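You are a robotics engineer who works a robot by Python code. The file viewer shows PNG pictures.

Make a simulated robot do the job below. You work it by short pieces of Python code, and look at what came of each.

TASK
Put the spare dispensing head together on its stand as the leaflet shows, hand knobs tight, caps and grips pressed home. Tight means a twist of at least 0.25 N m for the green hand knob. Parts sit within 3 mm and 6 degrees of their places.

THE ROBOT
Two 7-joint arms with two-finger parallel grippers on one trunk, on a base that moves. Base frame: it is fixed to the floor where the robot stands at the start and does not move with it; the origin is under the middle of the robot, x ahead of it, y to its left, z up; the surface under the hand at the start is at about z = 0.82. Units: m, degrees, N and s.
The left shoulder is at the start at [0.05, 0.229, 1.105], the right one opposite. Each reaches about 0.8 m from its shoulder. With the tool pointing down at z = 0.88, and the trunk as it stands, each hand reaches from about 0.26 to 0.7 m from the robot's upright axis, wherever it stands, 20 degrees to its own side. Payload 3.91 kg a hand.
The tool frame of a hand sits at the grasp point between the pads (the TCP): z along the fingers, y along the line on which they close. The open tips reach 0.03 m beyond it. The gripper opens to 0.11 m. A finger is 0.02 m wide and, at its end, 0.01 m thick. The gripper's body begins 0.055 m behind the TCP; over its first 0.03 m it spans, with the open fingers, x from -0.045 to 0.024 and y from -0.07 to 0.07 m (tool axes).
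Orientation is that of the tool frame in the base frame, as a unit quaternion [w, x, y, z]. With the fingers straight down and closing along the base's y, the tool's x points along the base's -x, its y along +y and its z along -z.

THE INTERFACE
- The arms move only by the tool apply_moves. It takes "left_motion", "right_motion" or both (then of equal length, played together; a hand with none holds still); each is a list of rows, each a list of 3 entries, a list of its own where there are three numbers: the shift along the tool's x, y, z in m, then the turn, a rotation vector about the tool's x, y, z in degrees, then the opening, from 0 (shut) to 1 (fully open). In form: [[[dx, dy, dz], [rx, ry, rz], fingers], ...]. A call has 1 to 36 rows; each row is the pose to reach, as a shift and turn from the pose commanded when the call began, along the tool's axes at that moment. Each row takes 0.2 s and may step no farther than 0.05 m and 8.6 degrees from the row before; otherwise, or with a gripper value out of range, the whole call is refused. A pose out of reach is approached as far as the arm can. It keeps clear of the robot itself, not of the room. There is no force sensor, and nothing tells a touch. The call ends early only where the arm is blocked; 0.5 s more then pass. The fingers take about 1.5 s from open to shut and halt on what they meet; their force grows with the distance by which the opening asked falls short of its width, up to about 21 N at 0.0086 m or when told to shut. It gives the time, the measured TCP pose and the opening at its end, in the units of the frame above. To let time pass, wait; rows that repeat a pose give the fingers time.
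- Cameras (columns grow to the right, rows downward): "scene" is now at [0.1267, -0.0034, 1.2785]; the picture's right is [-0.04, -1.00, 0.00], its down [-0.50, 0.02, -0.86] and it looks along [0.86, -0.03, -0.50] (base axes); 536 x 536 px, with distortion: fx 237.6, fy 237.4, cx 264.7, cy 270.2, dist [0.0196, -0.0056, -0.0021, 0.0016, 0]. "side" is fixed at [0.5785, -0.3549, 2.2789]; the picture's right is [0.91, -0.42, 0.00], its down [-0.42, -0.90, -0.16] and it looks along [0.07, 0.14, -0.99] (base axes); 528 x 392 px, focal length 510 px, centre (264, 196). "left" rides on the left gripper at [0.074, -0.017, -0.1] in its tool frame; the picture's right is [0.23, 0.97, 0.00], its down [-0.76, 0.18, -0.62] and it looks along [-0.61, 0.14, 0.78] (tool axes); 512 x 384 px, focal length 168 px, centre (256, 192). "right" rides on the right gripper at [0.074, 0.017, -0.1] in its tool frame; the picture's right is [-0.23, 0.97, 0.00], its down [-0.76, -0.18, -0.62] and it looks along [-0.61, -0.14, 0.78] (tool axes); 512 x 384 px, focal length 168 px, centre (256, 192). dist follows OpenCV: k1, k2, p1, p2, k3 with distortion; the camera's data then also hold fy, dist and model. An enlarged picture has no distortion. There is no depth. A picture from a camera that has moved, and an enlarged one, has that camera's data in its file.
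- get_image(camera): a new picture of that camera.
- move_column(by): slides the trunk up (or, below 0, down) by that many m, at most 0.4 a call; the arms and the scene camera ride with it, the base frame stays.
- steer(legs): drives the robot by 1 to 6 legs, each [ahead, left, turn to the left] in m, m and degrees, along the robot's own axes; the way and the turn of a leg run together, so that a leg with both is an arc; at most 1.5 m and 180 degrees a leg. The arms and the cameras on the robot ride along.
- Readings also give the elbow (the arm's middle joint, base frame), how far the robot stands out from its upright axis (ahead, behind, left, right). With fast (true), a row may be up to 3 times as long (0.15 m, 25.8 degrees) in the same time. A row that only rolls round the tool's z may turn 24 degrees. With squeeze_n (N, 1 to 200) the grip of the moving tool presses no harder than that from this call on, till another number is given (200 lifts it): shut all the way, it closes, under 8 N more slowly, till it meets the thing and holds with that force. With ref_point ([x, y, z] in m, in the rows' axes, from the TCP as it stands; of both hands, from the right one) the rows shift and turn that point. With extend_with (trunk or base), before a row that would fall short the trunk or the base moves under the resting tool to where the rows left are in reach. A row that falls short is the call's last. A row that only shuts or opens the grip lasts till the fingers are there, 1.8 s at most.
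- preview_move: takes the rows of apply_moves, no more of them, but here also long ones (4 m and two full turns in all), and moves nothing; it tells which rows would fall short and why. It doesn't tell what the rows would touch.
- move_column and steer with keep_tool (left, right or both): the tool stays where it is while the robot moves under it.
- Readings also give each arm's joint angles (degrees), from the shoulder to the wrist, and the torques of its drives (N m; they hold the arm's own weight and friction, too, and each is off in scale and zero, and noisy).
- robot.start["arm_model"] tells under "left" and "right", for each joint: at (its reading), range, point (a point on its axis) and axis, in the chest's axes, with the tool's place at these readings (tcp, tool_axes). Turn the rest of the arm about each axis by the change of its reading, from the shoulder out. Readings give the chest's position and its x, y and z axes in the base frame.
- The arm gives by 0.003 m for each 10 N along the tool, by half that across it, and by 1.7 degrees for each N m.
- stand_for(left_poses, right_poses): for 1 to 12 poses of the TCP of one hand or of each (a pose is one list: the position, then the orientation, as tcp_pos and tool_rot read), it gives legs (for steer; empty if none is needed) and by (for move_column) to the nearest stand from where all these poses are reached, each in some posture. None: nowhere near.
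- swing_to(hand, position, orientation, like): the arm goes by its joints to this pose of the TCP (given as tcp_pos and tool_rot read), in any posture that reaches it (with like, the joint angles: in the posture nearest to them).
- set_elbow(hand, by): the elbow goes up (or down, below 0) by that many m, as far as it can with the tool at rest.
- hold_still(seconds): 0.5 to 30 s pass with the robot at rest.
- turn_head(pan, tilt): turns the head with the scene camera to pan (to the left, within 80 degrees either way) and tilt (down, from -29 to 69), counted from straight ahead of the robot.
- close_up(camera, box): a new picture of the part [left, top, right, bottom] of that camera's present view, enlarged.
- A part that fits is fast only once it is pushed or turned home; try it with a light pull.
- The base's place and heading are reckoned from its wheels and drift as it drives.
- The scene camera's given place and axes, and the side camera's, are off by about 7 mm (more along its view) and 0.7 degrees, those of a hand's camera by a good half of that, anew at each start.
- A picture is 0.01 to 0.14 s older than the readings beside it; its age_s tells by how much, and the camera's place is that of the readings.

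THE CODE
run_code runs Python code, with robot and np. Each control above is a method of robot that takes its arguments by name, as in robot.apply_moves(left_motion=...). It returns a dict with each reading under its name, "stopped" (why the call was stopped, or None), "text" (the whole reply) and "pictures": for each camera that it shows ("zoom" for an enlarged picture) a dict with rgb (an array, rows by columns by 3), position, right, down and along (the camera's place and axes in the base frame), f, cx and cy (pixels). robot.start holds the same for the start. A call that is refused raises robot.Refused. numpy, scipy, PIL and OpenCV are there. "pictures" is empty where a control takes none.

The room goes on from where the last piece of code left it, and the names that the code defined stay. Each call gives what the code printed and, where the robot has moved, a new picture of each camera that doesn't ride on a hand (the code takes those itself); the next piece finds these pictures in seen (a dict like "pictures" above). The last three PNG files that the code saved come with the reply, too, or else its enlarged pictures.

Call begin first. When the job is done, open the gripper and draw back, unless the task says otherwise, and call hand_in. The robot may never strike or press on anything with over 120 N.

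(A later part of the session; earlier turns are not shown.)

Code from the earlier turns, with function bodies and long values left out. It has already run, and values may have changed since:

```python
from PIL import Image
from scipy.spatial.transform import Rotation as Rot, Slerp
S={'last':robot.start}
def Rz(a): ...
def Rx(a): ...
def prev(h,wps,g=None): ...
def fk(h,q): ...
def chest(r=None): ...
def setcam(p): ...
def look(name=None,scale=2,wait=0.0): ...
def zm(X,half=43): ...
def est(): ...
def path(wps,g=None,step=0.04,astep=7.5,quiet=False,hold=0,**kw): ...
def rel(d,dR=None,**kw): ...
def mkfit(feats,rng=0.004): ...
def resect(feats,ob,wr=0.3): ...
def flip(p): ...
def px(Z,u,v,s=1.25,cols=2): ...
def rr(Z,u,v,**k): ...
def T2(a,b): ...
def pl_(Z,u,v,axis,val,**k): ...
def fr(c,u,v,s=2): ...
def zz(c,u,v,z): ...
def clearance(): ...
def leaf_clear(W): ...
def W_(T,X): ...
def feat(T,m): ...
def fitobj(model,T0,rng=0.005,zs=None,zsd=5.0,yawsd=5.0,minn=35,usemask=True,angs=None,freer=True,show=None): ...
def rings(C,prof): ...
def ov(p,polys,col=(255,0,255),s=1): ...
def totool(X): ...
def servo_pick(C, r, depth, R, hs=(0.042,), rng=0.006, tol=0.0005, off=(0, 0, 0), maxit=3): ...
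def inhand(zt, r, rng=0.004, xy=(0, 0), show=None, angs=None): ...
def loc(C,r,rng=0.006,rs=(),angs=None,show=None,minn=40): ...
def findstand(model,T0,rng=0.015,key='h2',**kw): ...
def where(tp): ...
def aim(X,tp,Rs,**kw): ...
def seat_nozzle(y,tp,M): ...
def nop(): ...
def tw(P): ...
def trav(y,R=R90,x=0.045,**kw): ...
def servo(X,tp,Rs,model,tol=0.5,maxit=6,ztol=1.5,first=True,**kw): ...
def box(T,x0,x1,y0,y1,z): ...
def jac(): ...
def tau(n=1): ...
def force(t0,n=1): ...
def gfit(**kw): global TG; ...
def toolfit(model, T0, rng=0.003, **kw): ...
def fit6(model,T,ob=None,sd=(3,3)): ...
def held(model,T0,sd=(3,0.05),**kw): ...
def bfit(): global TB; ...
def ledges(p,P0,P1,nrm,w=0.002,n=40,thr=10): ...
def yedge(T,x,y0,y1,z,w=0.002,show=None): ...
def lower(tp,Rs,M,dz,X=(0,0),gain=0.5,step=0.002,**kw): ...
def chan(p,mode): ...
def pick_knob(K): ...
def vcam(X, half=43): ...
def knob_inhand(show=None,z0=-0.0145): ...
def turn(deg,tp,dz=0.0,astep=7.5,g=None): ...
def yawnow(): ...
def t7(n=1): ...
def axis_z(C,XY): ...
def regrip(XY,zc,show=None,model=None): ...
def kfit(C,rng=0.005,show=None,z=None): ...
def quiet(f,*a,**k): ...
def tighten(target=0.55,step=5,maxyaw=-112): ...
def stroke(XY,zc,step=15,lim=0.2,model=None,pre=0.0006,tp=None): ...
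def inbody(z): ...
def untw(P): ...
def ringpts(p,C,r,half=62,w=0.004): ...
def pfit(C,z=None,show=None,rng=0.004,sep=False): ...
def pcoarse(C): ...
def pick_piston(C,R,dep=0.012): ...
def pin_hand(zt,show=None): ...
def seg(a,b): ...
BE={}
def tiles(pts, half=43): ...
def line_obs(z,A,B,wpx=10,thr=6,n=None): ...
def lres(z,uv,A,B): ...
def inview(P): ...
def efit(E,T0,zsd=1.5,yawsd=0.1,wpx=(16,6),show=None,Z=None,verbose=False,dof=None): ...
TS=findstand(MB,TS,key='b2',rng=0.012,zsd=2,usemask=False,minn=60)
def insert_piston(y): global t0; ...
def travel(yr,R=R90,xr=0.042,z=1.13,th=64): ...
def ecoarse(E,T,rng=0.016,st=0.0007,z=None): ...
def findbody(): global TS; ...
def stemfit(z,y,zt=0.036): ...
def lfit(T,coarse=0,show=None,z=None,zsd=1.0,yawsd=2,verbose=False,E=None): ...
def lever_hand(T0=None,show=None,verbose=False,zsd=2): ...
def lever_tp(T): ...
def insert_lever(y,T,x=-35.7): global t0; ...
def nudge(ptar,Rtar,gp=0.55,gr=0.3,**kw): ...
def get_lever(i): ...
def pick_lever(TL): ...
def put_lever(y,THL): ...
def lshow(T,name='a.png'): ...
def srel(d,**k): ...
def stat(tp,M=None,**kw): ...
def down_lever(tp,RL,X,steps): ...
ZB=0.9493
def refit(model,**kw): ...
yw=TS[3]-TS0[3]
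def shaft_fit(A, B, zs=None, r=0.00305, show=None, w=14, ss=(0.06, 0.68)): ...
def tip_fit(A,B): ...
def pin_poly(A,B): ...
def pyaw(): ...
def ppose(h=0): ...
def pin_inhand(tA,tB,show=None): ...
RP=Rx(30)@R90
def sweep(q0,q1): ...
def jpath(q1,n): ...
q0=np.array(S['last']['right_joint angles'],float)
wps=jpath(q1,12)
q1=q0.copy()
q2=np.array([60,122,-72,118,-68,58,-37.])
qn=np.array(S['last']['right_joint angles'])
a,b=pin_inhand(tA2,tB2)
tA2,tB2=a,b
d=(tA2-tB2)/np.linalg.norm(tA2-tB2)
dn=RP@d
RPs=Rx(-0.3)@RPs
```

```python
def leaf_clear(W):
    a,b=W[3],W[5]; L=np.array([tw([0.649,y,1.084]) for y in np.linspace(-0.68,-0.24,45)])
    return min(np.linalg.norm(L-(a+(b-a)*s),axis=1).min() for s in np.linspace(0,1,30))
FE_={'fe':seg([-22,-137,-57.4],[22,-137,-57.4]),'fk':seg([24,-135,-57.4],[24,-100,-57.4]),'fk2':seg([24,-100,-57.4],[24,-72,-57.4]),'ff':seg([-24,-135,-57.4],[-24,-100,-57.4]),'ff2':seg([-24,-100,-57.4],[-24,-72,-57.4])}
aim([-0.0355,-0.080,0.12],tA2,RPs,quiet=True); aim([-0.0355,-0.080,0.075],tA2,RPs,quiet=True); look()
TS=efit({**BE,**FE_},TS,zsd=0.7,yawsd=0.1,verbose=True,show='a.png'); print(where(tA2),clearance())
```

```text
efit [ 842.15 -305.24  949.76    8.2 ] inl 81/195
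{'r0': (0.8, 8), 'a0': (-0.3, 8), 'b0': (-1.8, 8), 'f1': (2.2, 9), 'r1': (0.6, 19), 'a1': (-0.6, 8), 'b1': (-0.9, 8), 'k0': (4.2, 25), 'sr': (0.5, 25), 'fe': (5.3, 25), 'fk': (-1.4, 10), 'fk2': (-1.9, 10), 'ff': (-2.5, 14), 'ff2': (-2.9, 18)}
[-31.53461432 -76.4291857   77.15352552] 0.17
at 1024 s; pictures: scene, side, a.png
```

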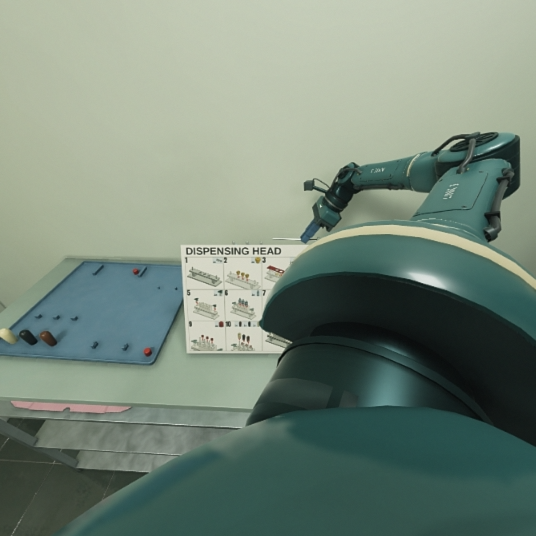

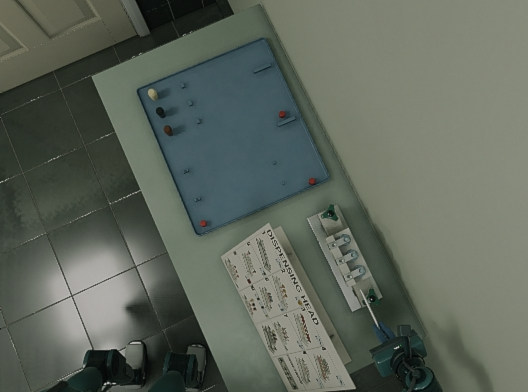

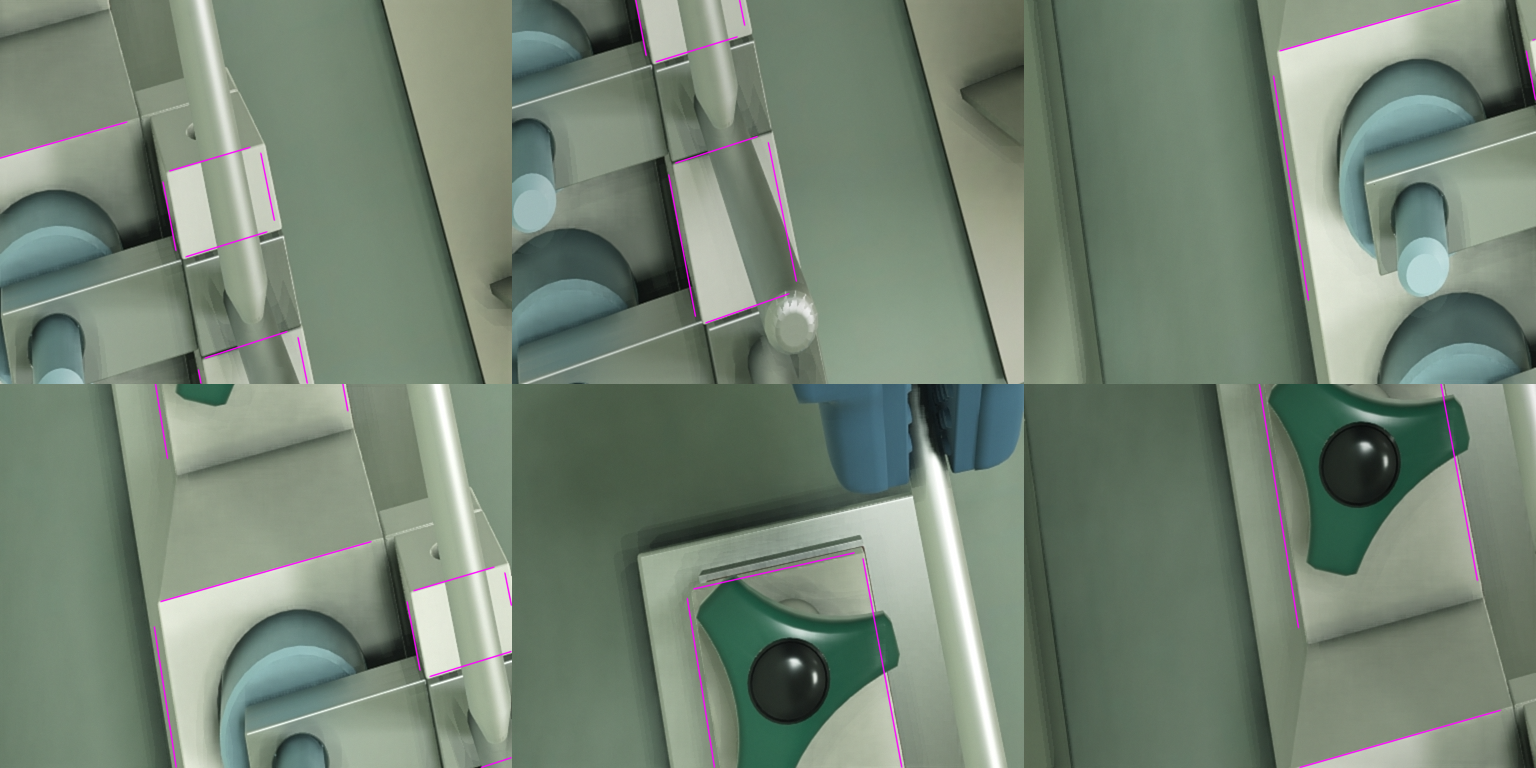

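```python
import inspect
look('a.png',2)
print(list(BE.keys())); print(BE); print(FE_)
T=ecoarse(BE,TS,rng=0.006,st=0.0004); T[2]=ZB
T=efit(BE,T,zsd=0.25,yawsd=0.3,verbose=True,show='b.png')
print(est(), where(tA2))
```

```text
['f0', 'r0', 'a0', 'b0', 'f1', 'r1', 'a1', 'b1', 'f2', 'r2', 'a2', 'b2', 'f3', 'r3', 'a3', 'b3', 'k0', 'k1', 'k2', 'sl', 'sr']
{'f0': (array([-0.0453, -0.0658,  0.0215]), array([-0.0453, -0.0538,  0.0215])), 'r0': (array([-0.0259, -0.0658,  0.0215]), array([-0.0259, -0.0538,  0.0215])), 'a0': (array([-0.0435, -0.0673,  0.0215]), array([-0.0275, -0.0673,  0.0215])), 'b0': (array([-0.0435, -0.0523,  0.0215]), array([-0.0275, -0.0523,  0.0215])), 'f1': (array([-0.0453, -0.0335,  0.0215]), array([-0.0453, -0.0101,  0.0215])), 'r1': (array([-0.0259, -0.0335,  0.0215]), array([-0.0259, -0.0101,  0.0215])), 'a1': (array([-0.0435, -0.035 ,  0.0215]), array([-0.0275, -0.035 ,  0.0215])), 'b1': (array([-0.0435, -0.0086,  0.0215]), array([-0.0275, -0.0086,  0.0215])), 'f2': (array([-0.0453,  0.0101,  0.0215]), array([-0.0453,  0.0335,  0.0215])), 'r2': (array([-0.0259,  0.0101,  0.0215]), array([-0.0259,  0.0335,  0.0215])), 'a2': (array([-0.0435,  0.0086,  0.0215]), array([-0.0275,  0.0086,  0.0215])), 'b2': (array([-0.0435,  0.035 ,  0.0215]), array([-0.0275,  0.035 ,  0.0215])), 'f3': (array([-0.0453,  0.0538,  0.0215]), array([-0.0453,  0.0658,  0.0215])), 'r3': (array([-0.0259,  0.0538,  0.0215]), array([-0.0259,  0.0658,  0.0215])), 'a3': (array([-0.0435,  0.0523,  0.0215]), array([-0.0275,  0.0523,  0.0215])), 'b3': (array([-0.0435,  0.0673,  0.0215]), array([-0.0275,  0.0673,  0.0215])), 'k0': (array([ 0.024, -0.063,  0.   ]), array([ 0.024, -0.022,  0.   ])), 'k1': (array([ 0.024, -0.022,  0.   ]), array([0.024, 0.022, 0.   ])), 'k2': (array([0.024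, 0.022, 0.   ]), array([0.024, 0.063, 0.   ])), 'sl': (array([-0.022 ,  0.0672,  0.    ]), array([0.022 , 0.0672, 0.    ])), 'sr': (array([-0.022 , -0.0672,  0.    ]), array([ 0.022 , -0.0672,  0.    ]))}
{'fe': (array([-0.022 , -0.137 , -0.0574]), array([ 0.022 , -0.137 , -0.0574])), 'fk': (array([ 0.024 , -0.135 , -0.0574]), array([ 0.024 , -0.1   , -0.0574])), 'fk2': (array([ 0.024 , -0.1   , -0.0574]), array([ 0.024 , -0.072 , -0.0574])), 'ff': (array([-0.024 , -0.135 , -0.0574]), array([-0.024 , -0.1   , -0.0574])), 'ff2': (array([-0.024 , -0.1   , -0.0574]), array([-0.024 , -0.072 , -0.0574]))}
 coarse -0.8 -0.4 23.2
 efit [ 842.34 -305.02  949.44    8.08] inl 78/124
{'r0': (0.1, 7), 'a0': (0.1, 8), 'b0': (-1.5, 8), 'f1': (-1.0, 11), 'r1': (-0.5, 19), 'a1': (-0.5, 8), 'b1': (-1.1, 13), 'k0': (3.7, 25), 'sr': (0.7, 25)}
(array([ 0.83779195, -0.49514502,  1.04809703]), array([[-1.24296381e-01,  9.89539785e-01, -7.32217398e-02],
       [ 8.55011860e-01,  1.44258586e-01,  4.98140723e-01],
       [ 5.03492929e-01, -6.88366802e-04, -8.63999072e-01]])) [-31.53461432 -76.4291857   77.15352552]
at 1024 s; pictures: a.png, b.png
```

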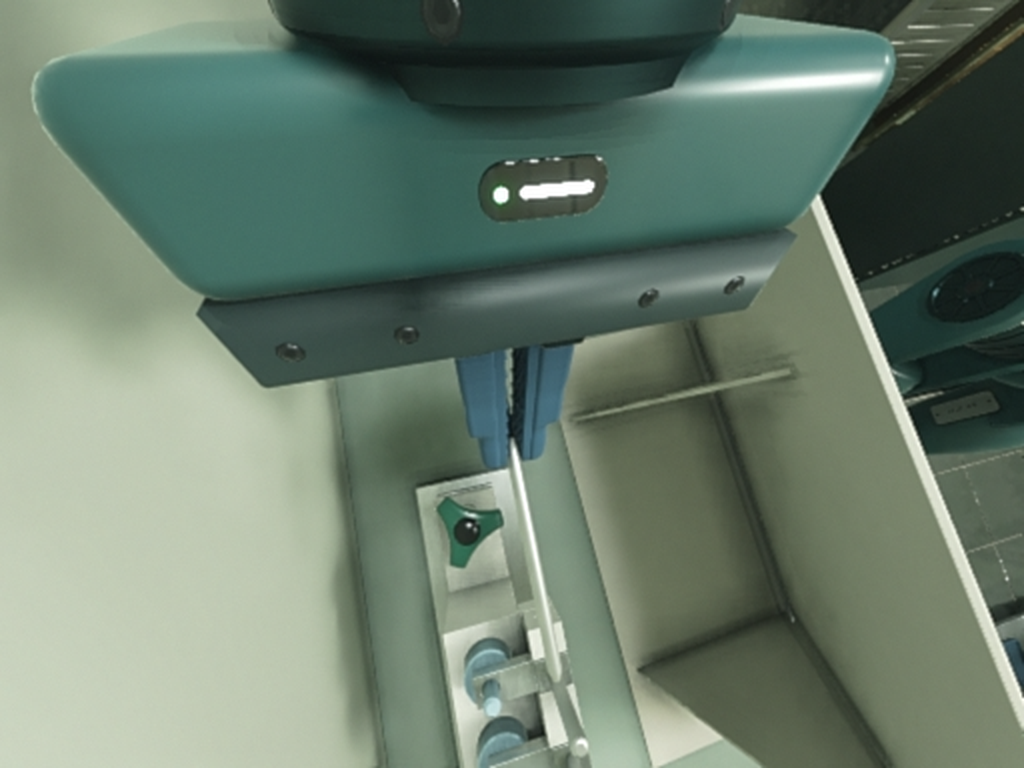

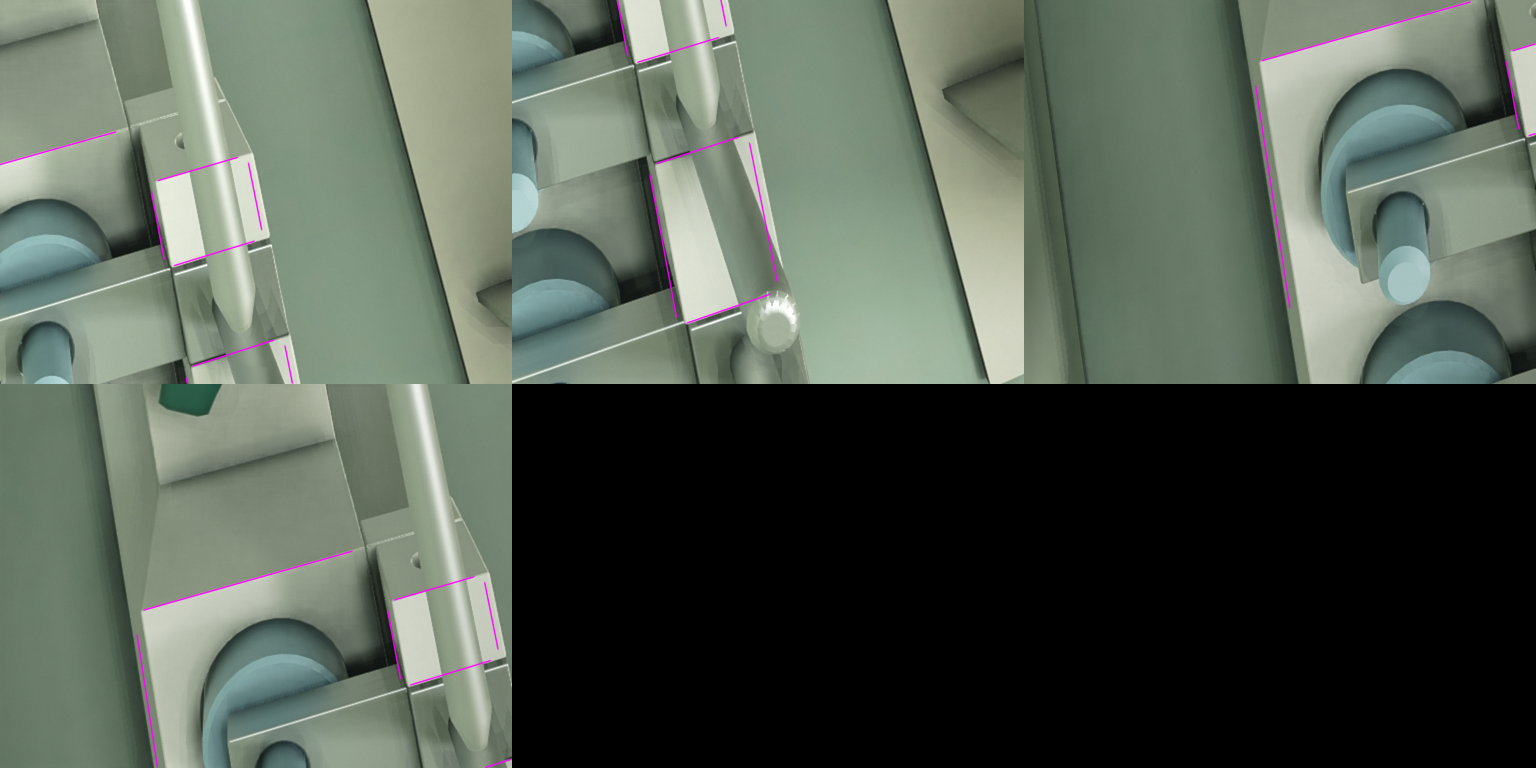

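```python
T1=T.copy(); T1[:3]+=Rz(T[3])@np.array([-0.0012,0,0]); 
T1=efit(BE,T1,zsd=0.25,yawsd=0.3,wpx=(6,),verbose=True,show='b.png')
TS=T1; print(where(tA2)); print(clearance())
```

```text
efit [ 840.94 -305.27  949.45    8.03] inl 113/138
{'f0': (0.7, 11), 'r0': (2.3, 8), 'a0': (0.2, 8), 'b0': (-1.5, 8), 'f1': (-0.3, 22), 'r1': (2.8, 10), 'a1': (-0.4, 8), 'b1': (-1.2, 13), 'k0': (-0.5, 25), 'sr': (0.5, 25)}
[-30.10444343 -76.66391237  77.46944456]
0.171
at 1024 s; pictures: b.png
```

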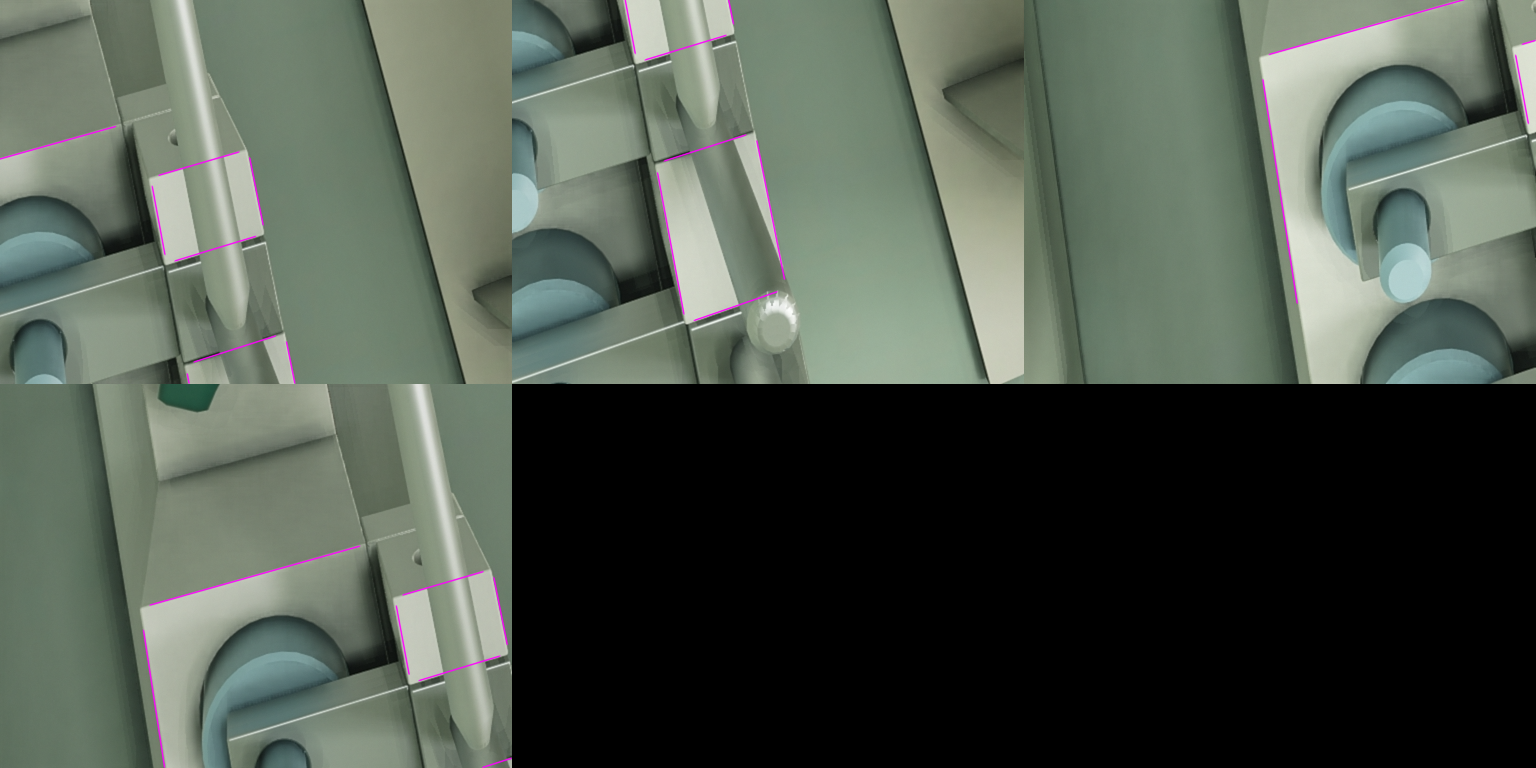

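```python
aim([-0.0355,-0.080,0.040],tA2,RPs,quiet=True,step=0.012)
look('a.png',2)
print(where(tA2),where(tB2), clearance())
def hole_poly(y=-0.0673,r=0.0035):
    a=np.linspace(0,2*np.pi,25); return [W_(TS,[-0.0355+r*np.cos(t),y,0.0107+r*np.sin(t)]) for t in a]
def pinview(name='b.png',half=30):
    p,R=est(); A=p+R@tA2; B=p+R@tB2
    z=zm(W_(TS,[-0.030,-0.0673,0.0107]),half)
    polys=[hole_poly()]+[[W_(TS,E[0]),W_(TS,E[1])] for E in BE.values()]+list(pin_poly(A,B))
    im1=np.asarray(z['rgb'])[::-1,::-1]; im2=ov(z,polys)
    Image.fromarray(np.hstack([im1,im2]).astype('uint8')).resize((1536,576),Image.LANCZOS).save(name)
    return z
z=pinview()
```

```text
[-35.47829324 -79.35386782  41.416929  ] [ -35.21814435 -218.3493285    42.50973783] 0.145
at 1026 s; pictures: scene, side, a.png, b.png
```

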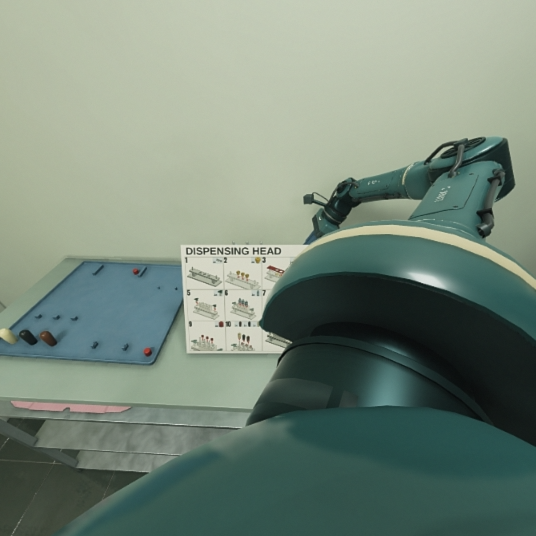

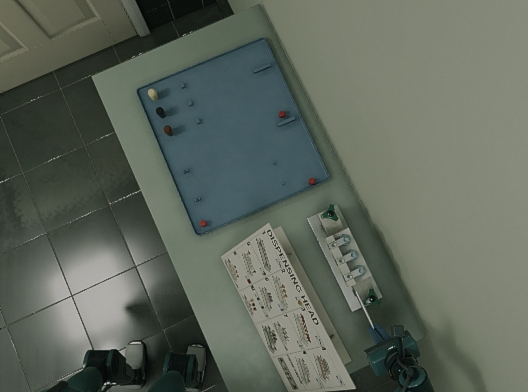

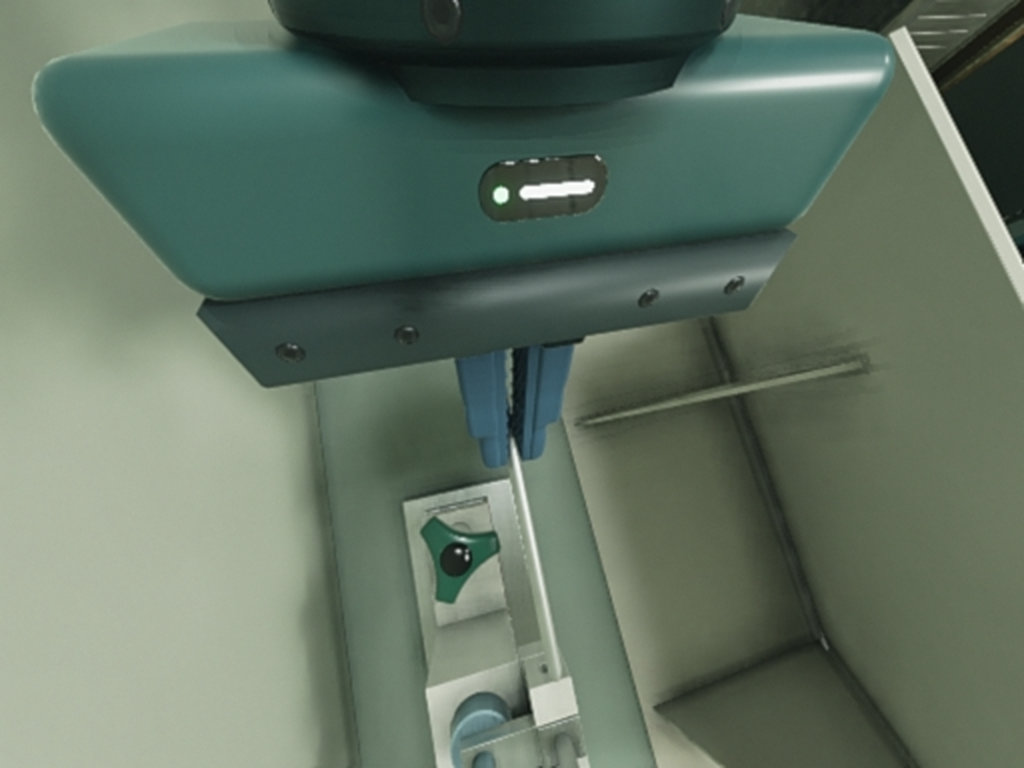

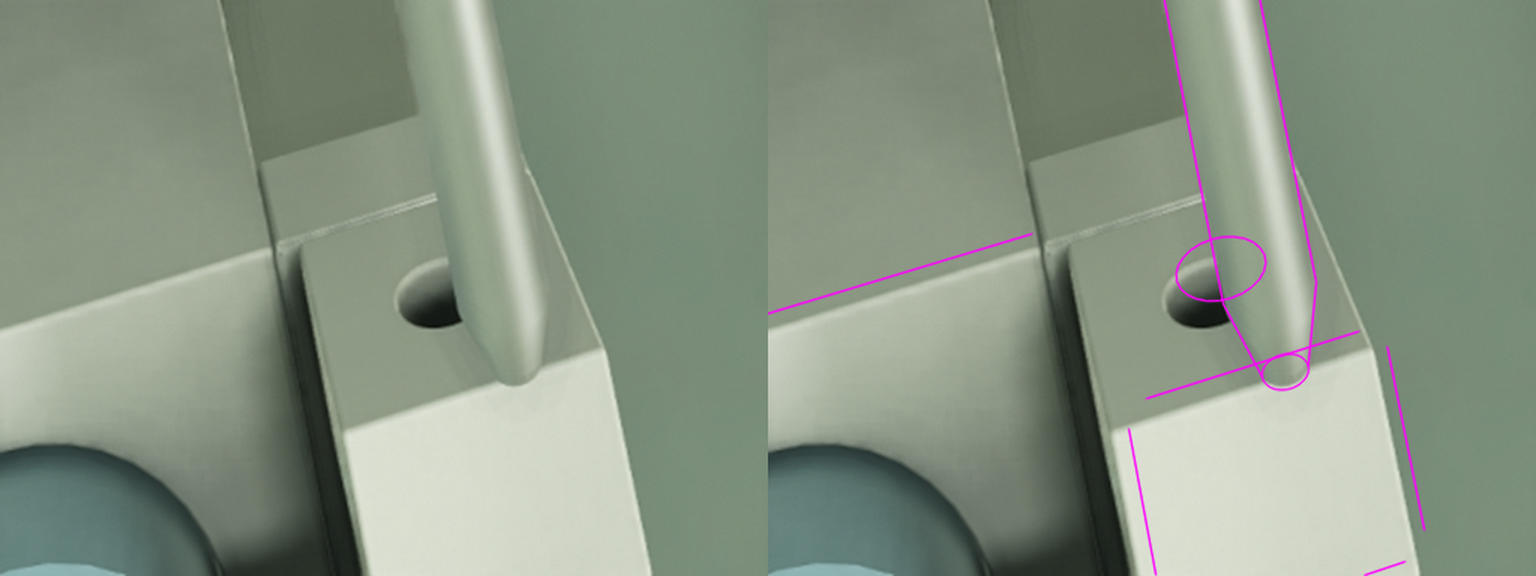

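```python
PE={'sr':BE['sr'],'a0':BE['a0'],'f0':BE['f0'],'r0':BE['r0'],'b0':BE['b0'],'k0':(np.array([0.024,-0.066,0]),np.array([0.024,-0.045,0])),**FE_}
T1=TS.copy(); T1[:3]+=Rz(TS[3])@np.array([0.001,0.0015,0])
T1=efit(PE,T1,zsd=1.5,yawsd=0.3,wpx=(12,6),verbose=True,show='a.png')
TS=T1; print(where(tA2)); z=pinview()
```

```text
efit [ 841.74 -303.63  949.18    8.11] inl 118/199
{'sr': (1.1, 25), 'a0': (-0.2, 17), 'f0': (-1.2, 14), 'r0': (1.9, 5), 'b0': (-2.9, 17), 'k0': (-0.2, 23), 'fe': (-0.2, 17), 'fk': (-0.0, 21), 'fk2': (-0.6, 20), 'ff': (2.2, 19), 'ff2': (1.6, 21)}
[-36.62206825 -80.80161812  41.68454874]
at 1026 s; pictures: a.png, b.png
```

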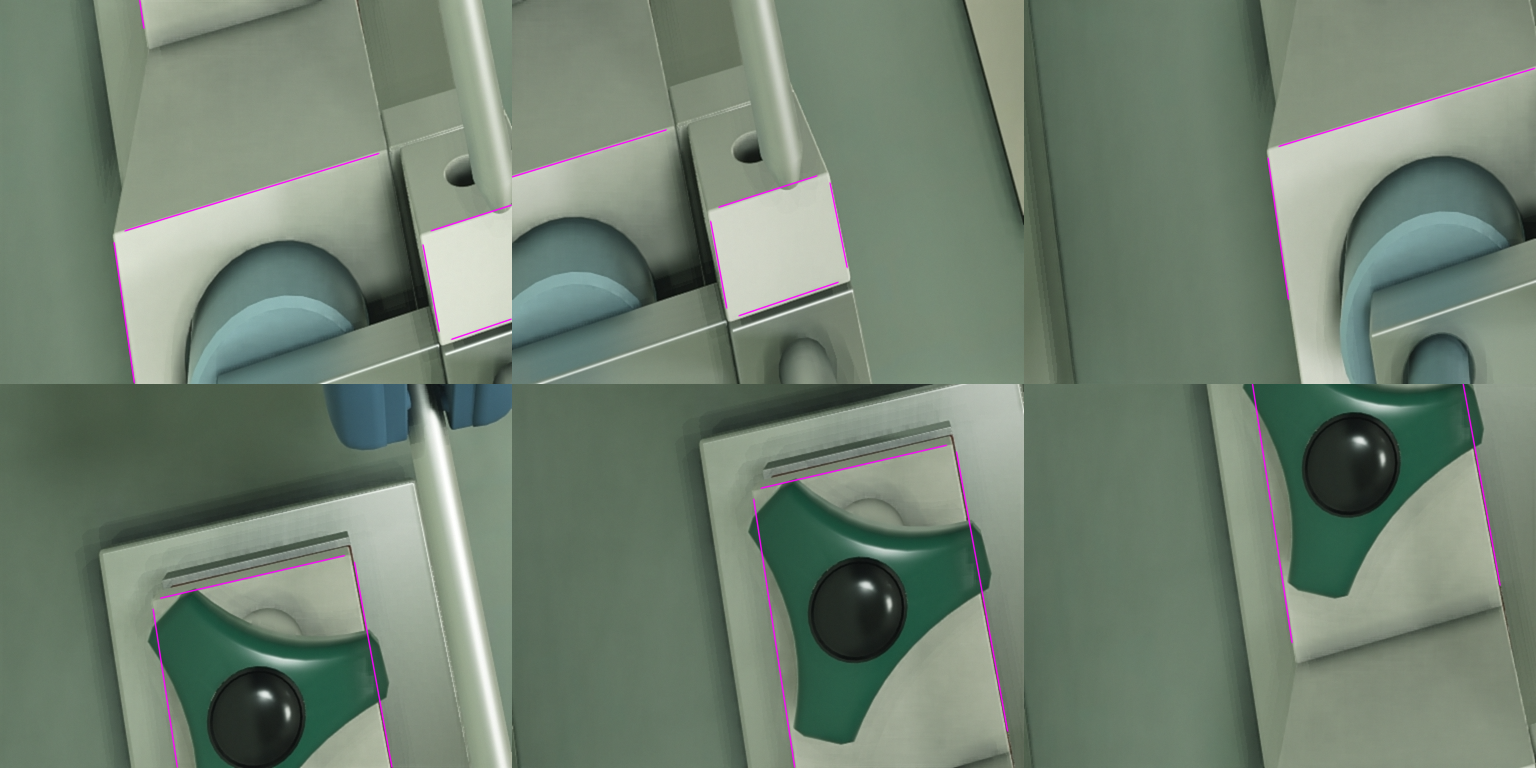

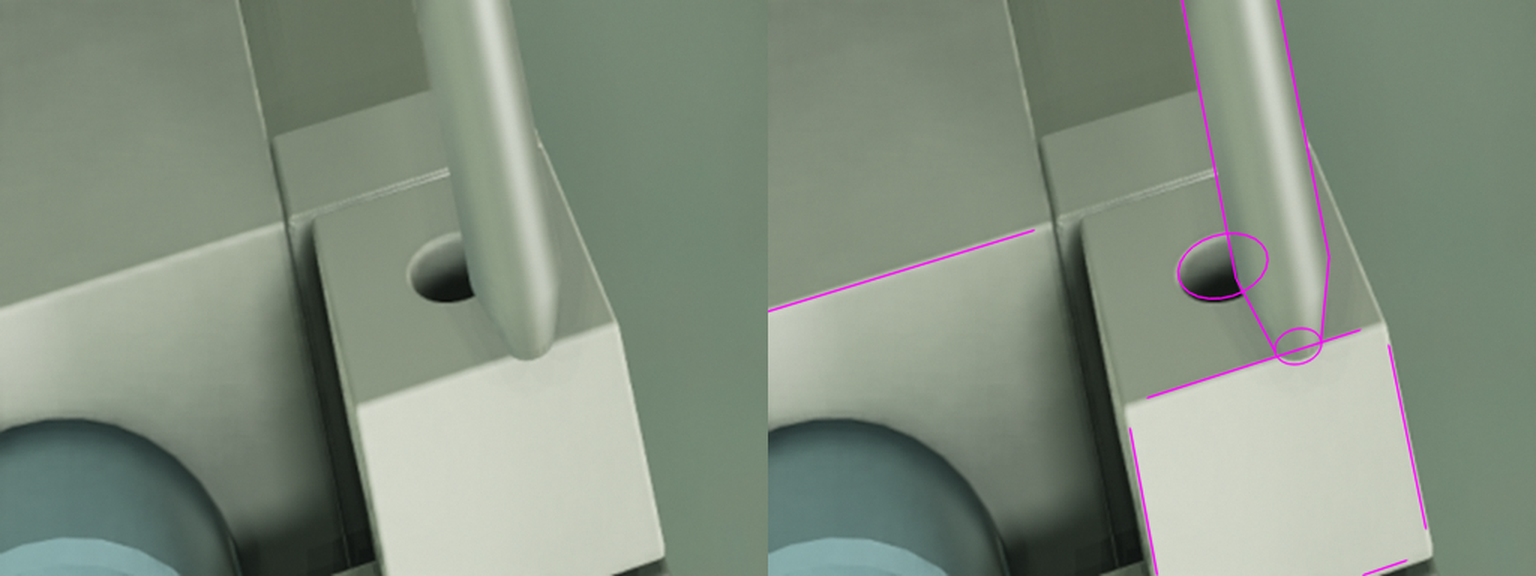

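```python
w=where(tA2); print(w, where(tB2))
srel([-35.5-w[0],-76-w[1],11.2-w[2]],step=0.008)
def pfit(show=None):
    global TS
    look(); TS[2]=ZB
    E={k:v for k,v in PE.items() if k not in('b0','ff','ff2')}
    TS=efit(E,TS,zsd=1.0,yawsd=0.3,wpx=(16,6),verbose=True,show=show)
    print('tip',where(tA2).round(2),'junction',where(tB2).round(2))
pfit('a.png'); z=pinview(); print(clearance())
```

```text
[-36.62206825 -80.80161812  41.68454874] [ -36.57420361 -219.79731402   42.77735757]
 efit [ 841.79 -305.01  948.6     8.22] inl 72/84
{'a0': (0.1, 21), 'fe': (-0.1, 24), 'fk': (0.3, 16), 'fk2': (-0.2, 23)}
tip [-34.72 -75.67  10.76] junction [ -35.09 -214.66   12.15]
0.123
at 1027 s; pictures: scene, side, a.png, b.png
```

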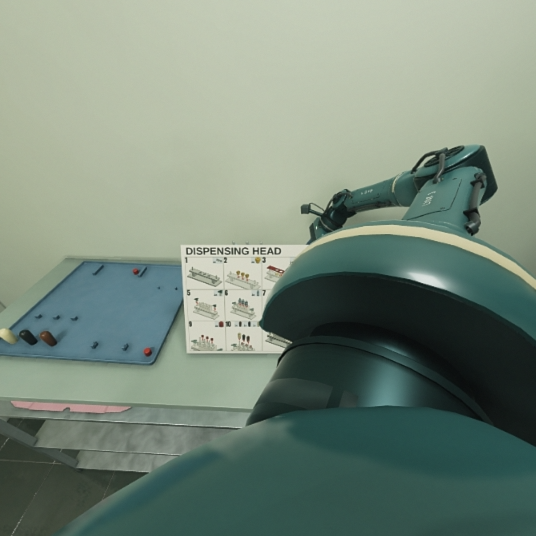

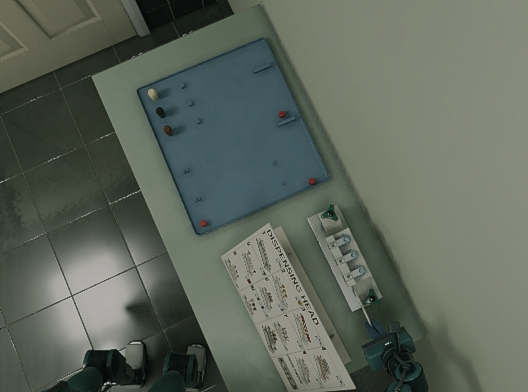

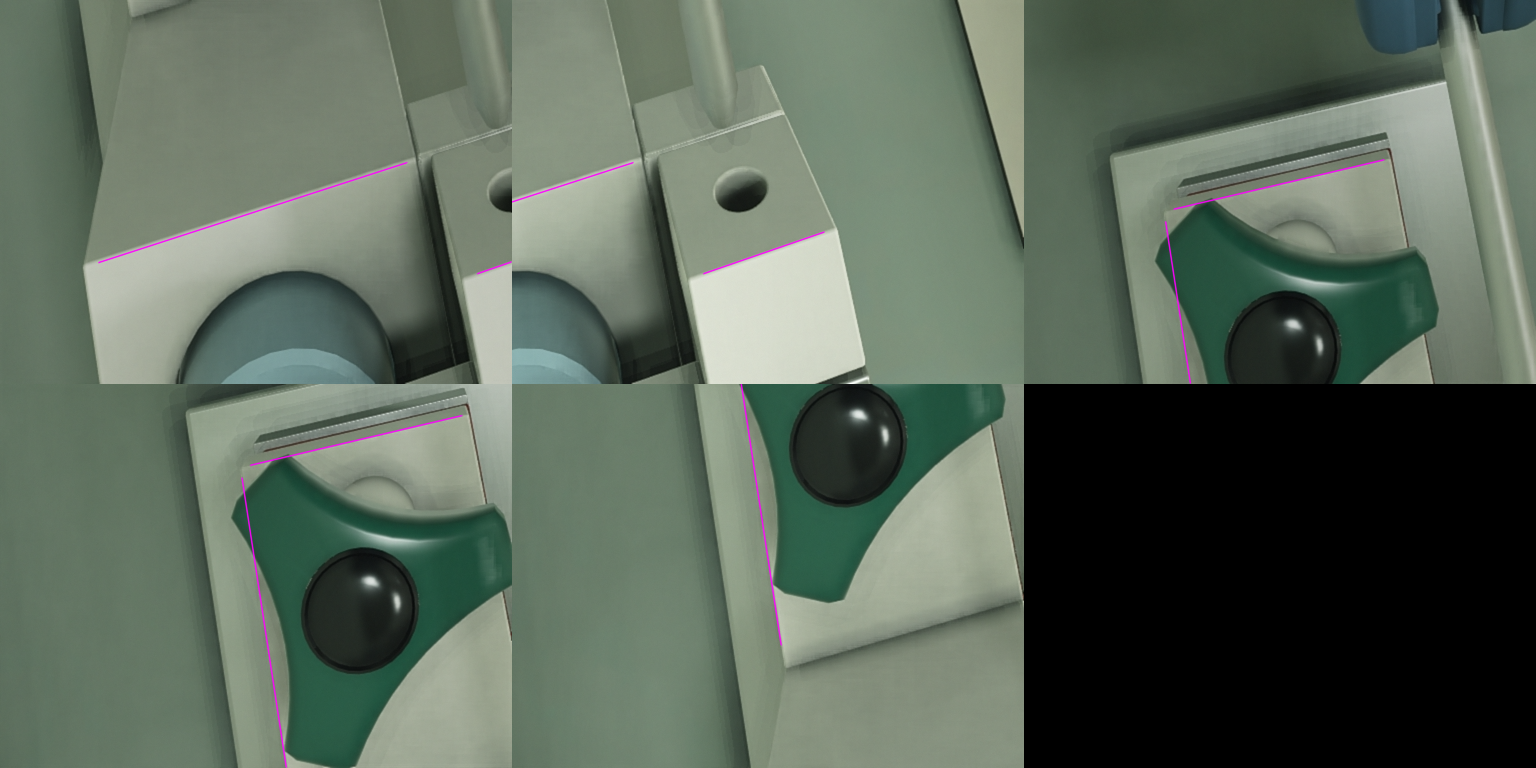

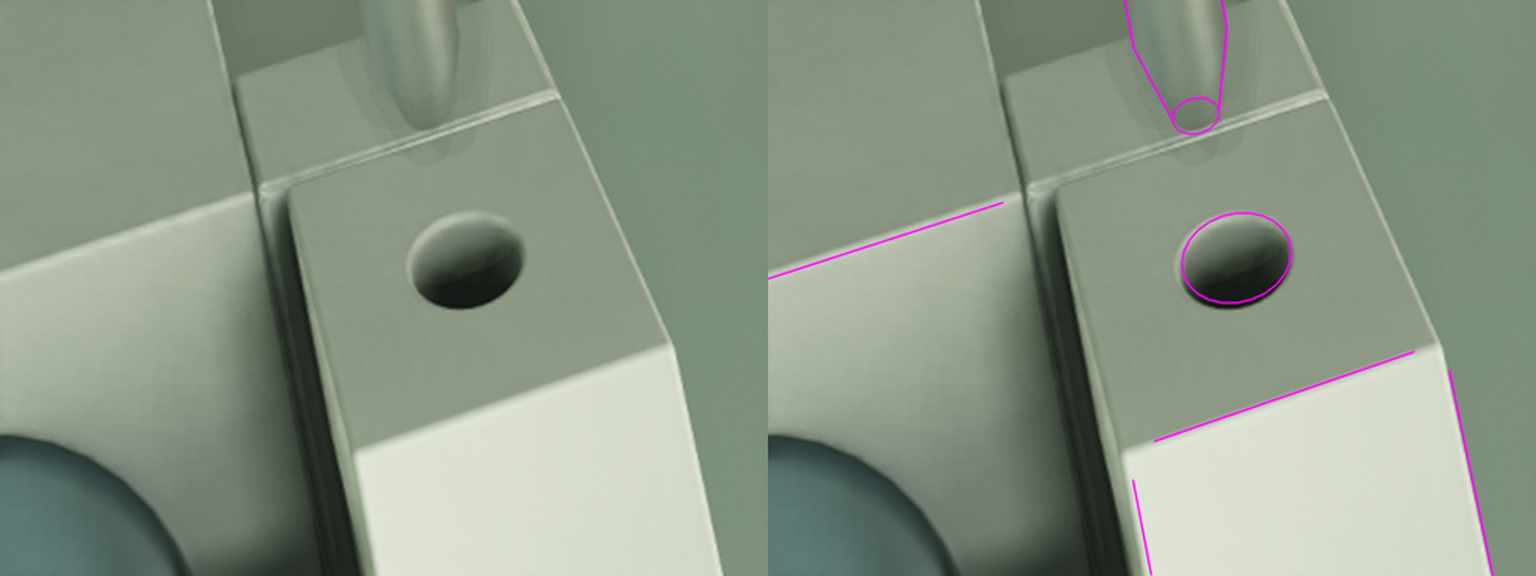

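```python
t0=tau(2)
srel([-0.5,6.5,0],step=0.003)
pfit(); z=pinview(); print(force(t0))
```

```text
efit [ 842.45 -305.72  950.1     8.18] inl 102/142
{'sr': (-0.5, 25), 'a0': (0.1, 21), 'f0': (0.3, 18), 'r0': (-0.1, 14), 'fe': (0.8, 25), 'fk': (-4.4, 18), 'fk2': (-4.9, 21)}
tip [-35.56 -66.72   7.74] junction [ -35.63 -205.71    8.97]
[ 0.2  0.6 -0.5]
at 1028 s; pictures: scene, side, b.png
```

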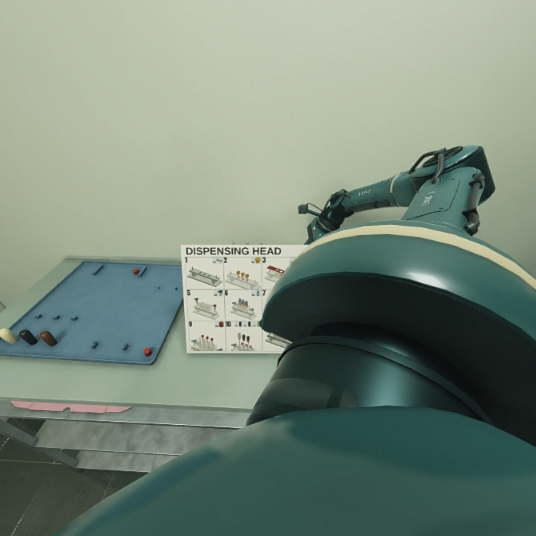

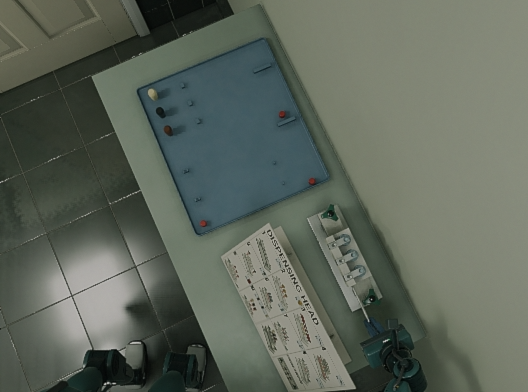

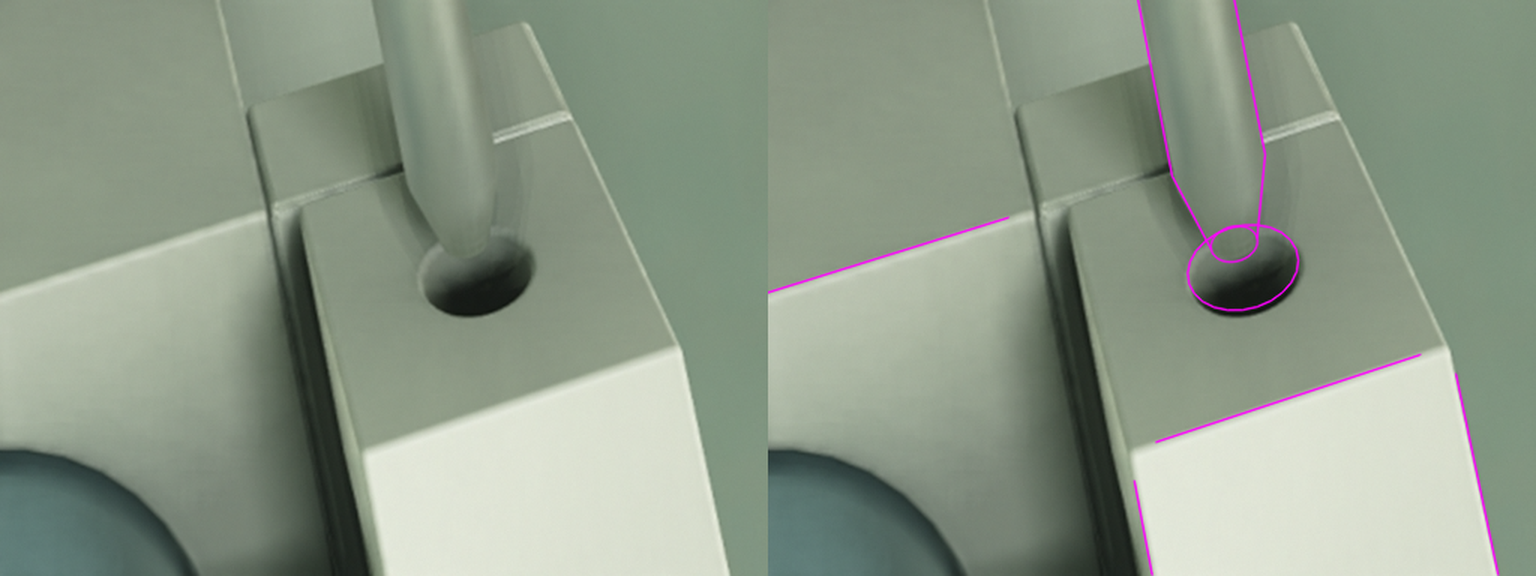

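```python
def pfit(show=None):
    global TS
    look(); TS[2]=ZB
    E={k:v for k,v in PE.items() if k not in('b0','ff','ff2')}
    TS=efit(E,TS,zsd=0.4,yawsd=0.2,wpx=(16,6),verbose=False,show=show)
    print('tip',where(tA2).round(2),'junction',where(tB2).round(2))
pfit()
srel([0,0,1.2],step=0.003); srel([0,3,0],step=0.002)
pfit(); z=pinview(); print(force(t0))
```

```text
efit [ 842.34 -305.28  949.42    8.13] inl 83/147
tip [-35.45 -67.2    8.42] junction [ -35.39 -206.19    9.65]
 efit [ 841.76 -305.3   949.18    8.01] inl 91/132
tip [-34.24 -66.92  12.83] junction [ -33.91 -205.92   14.15]
[ 0.6  2.2 -0.9]
at 1029 s; pictures: scene, side, b.png
```

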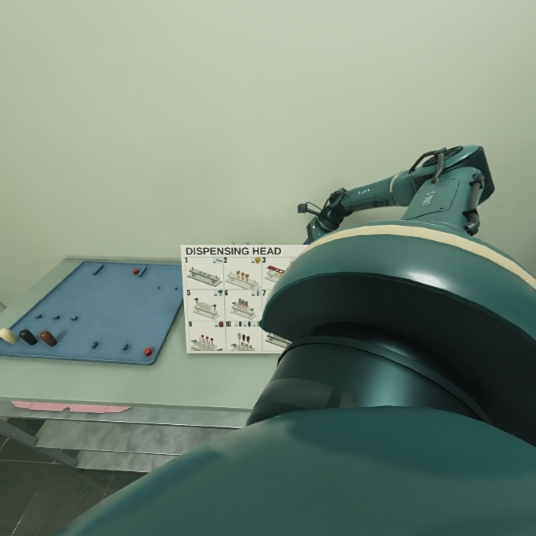

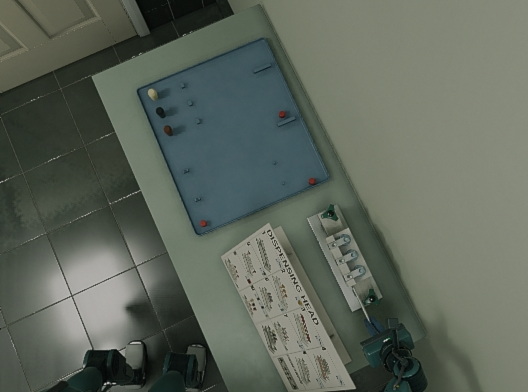

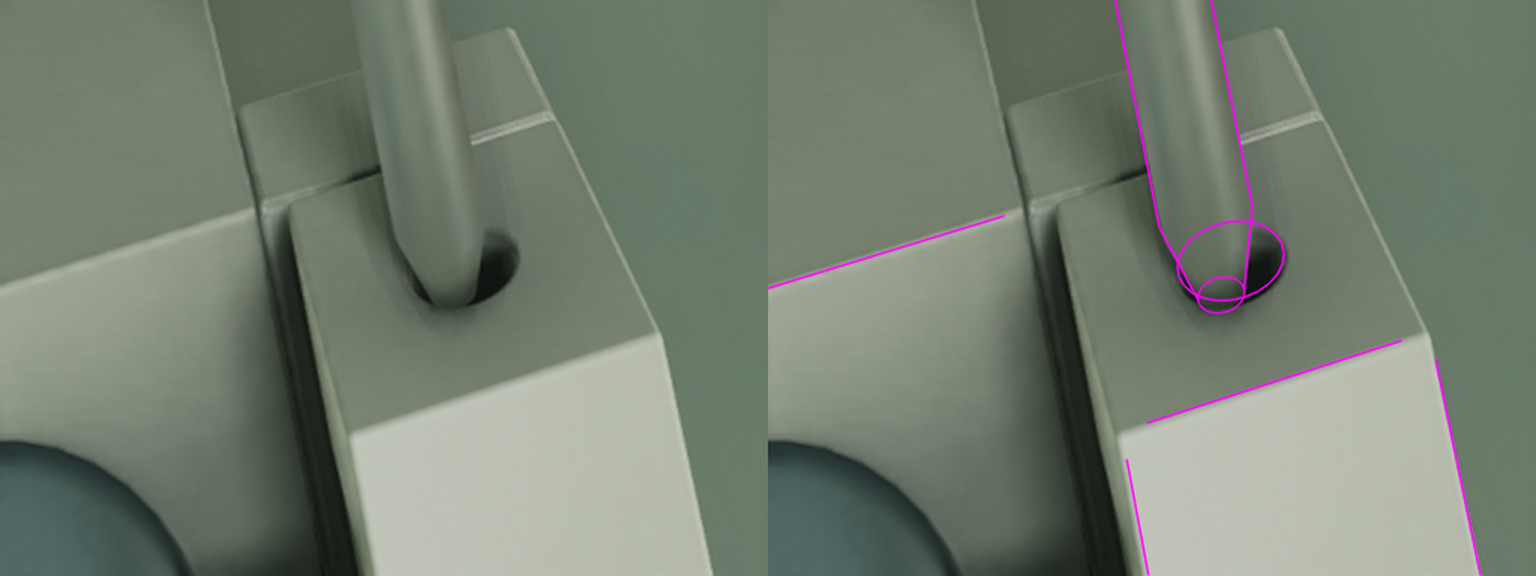

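```python
srel([-0.8,0,-0.6],step=0.003); pfit(); srel([0,3,0],step=0.002)
pfit(); z=pinview(); print(force(t0))
```

```text
efit [ 842.63 -304.85  948.8     8.14] inl 102/144
tip [-35.93 -64.32  11.03] junction [ -35.46 -203.31   12.5 ]
 efit [ 841.71 -304.88  948.99    8.09] inl 116/158
tip [-35.34 -63.12  10.98] junction [ -35.14 -202.11   12.67]
[-1.4  0.6  0.9]
at 1030 s; pictures: scene, side, b.png
```

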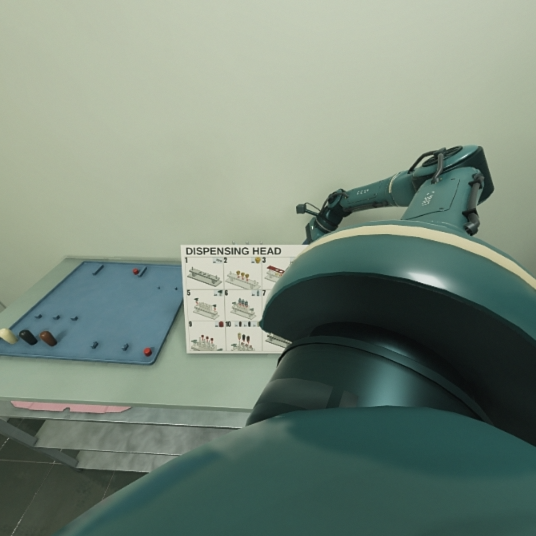

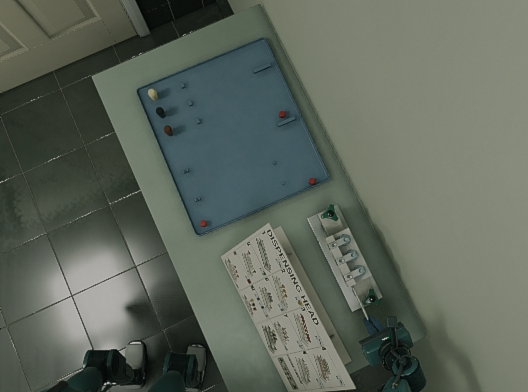

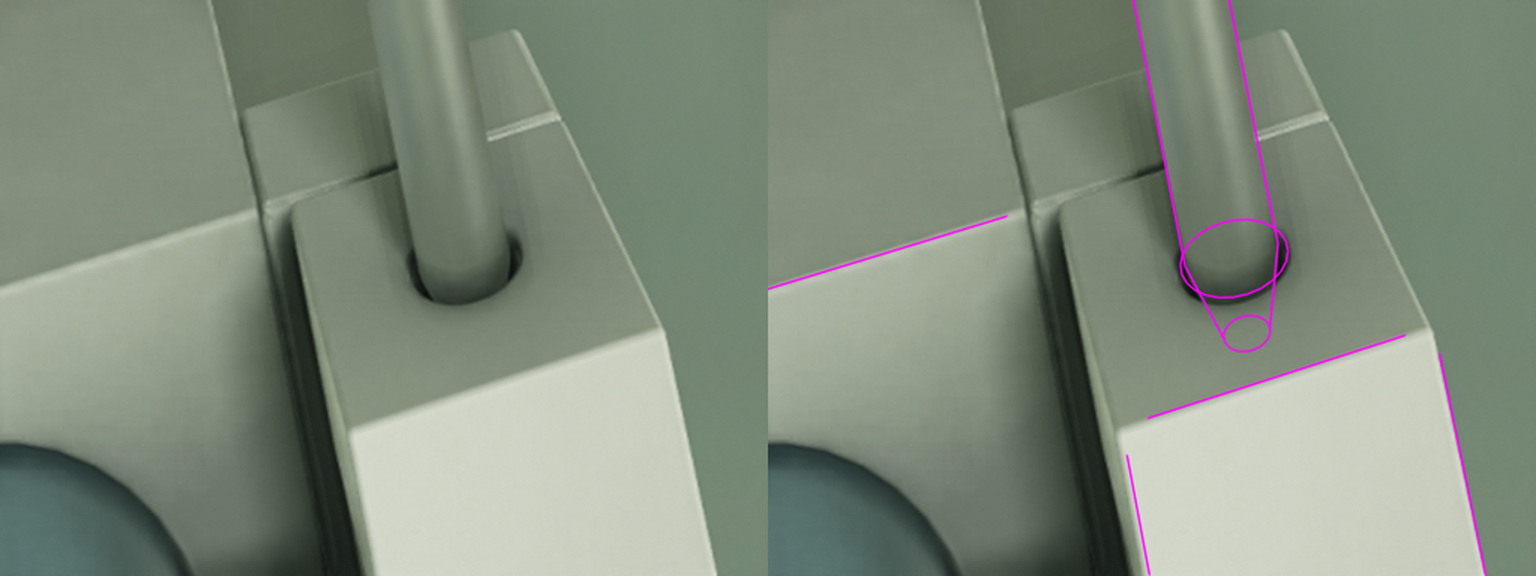

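```python
def feed(dy,lim=9,n=1,dx=0,dz=0):
    for i in range(n):
        srel([dx,dy,dz],step=0.002); f=force(t0); look(); print(where(tA2).round(1),where(tB2).round(1),'F',f)
        if np.linalg.norm(f)>lim: print('FORCE'); return False
    return True
feed(4,n=5)
pfit(); look('a.png',2); z=pinview()
```

```text
[-34.  -58.9  10.3] [ -33.4 -197.9   12.1] F [-0.7  1.6  2.4]
[-34.5 -55.1  10.7] [ -34.4 -194.1   12.4] F [1.7 1.6 0.9]
[-35.5 -49.2  10.7] [ -35.5 -188.2   12.5] F [-2.6  0.8  3.3]
[-35.1 -46.6  11.6] [ -35.4 -185.6   12.8] F [0.2 1.7 1.3]
[-36.2 -41.9  10.6] [ -36.1 -180.9   12.4] F [-2.3  1.1  3.5]
 efit [ 841.34 -303.75  948.61    8.06] inl 142/164
tip [-35.96 -43.07  10.95] junction [ -35.8  -182.06   12.83]
at 1034 s; pictures: scene, side, a.png, b.png
```

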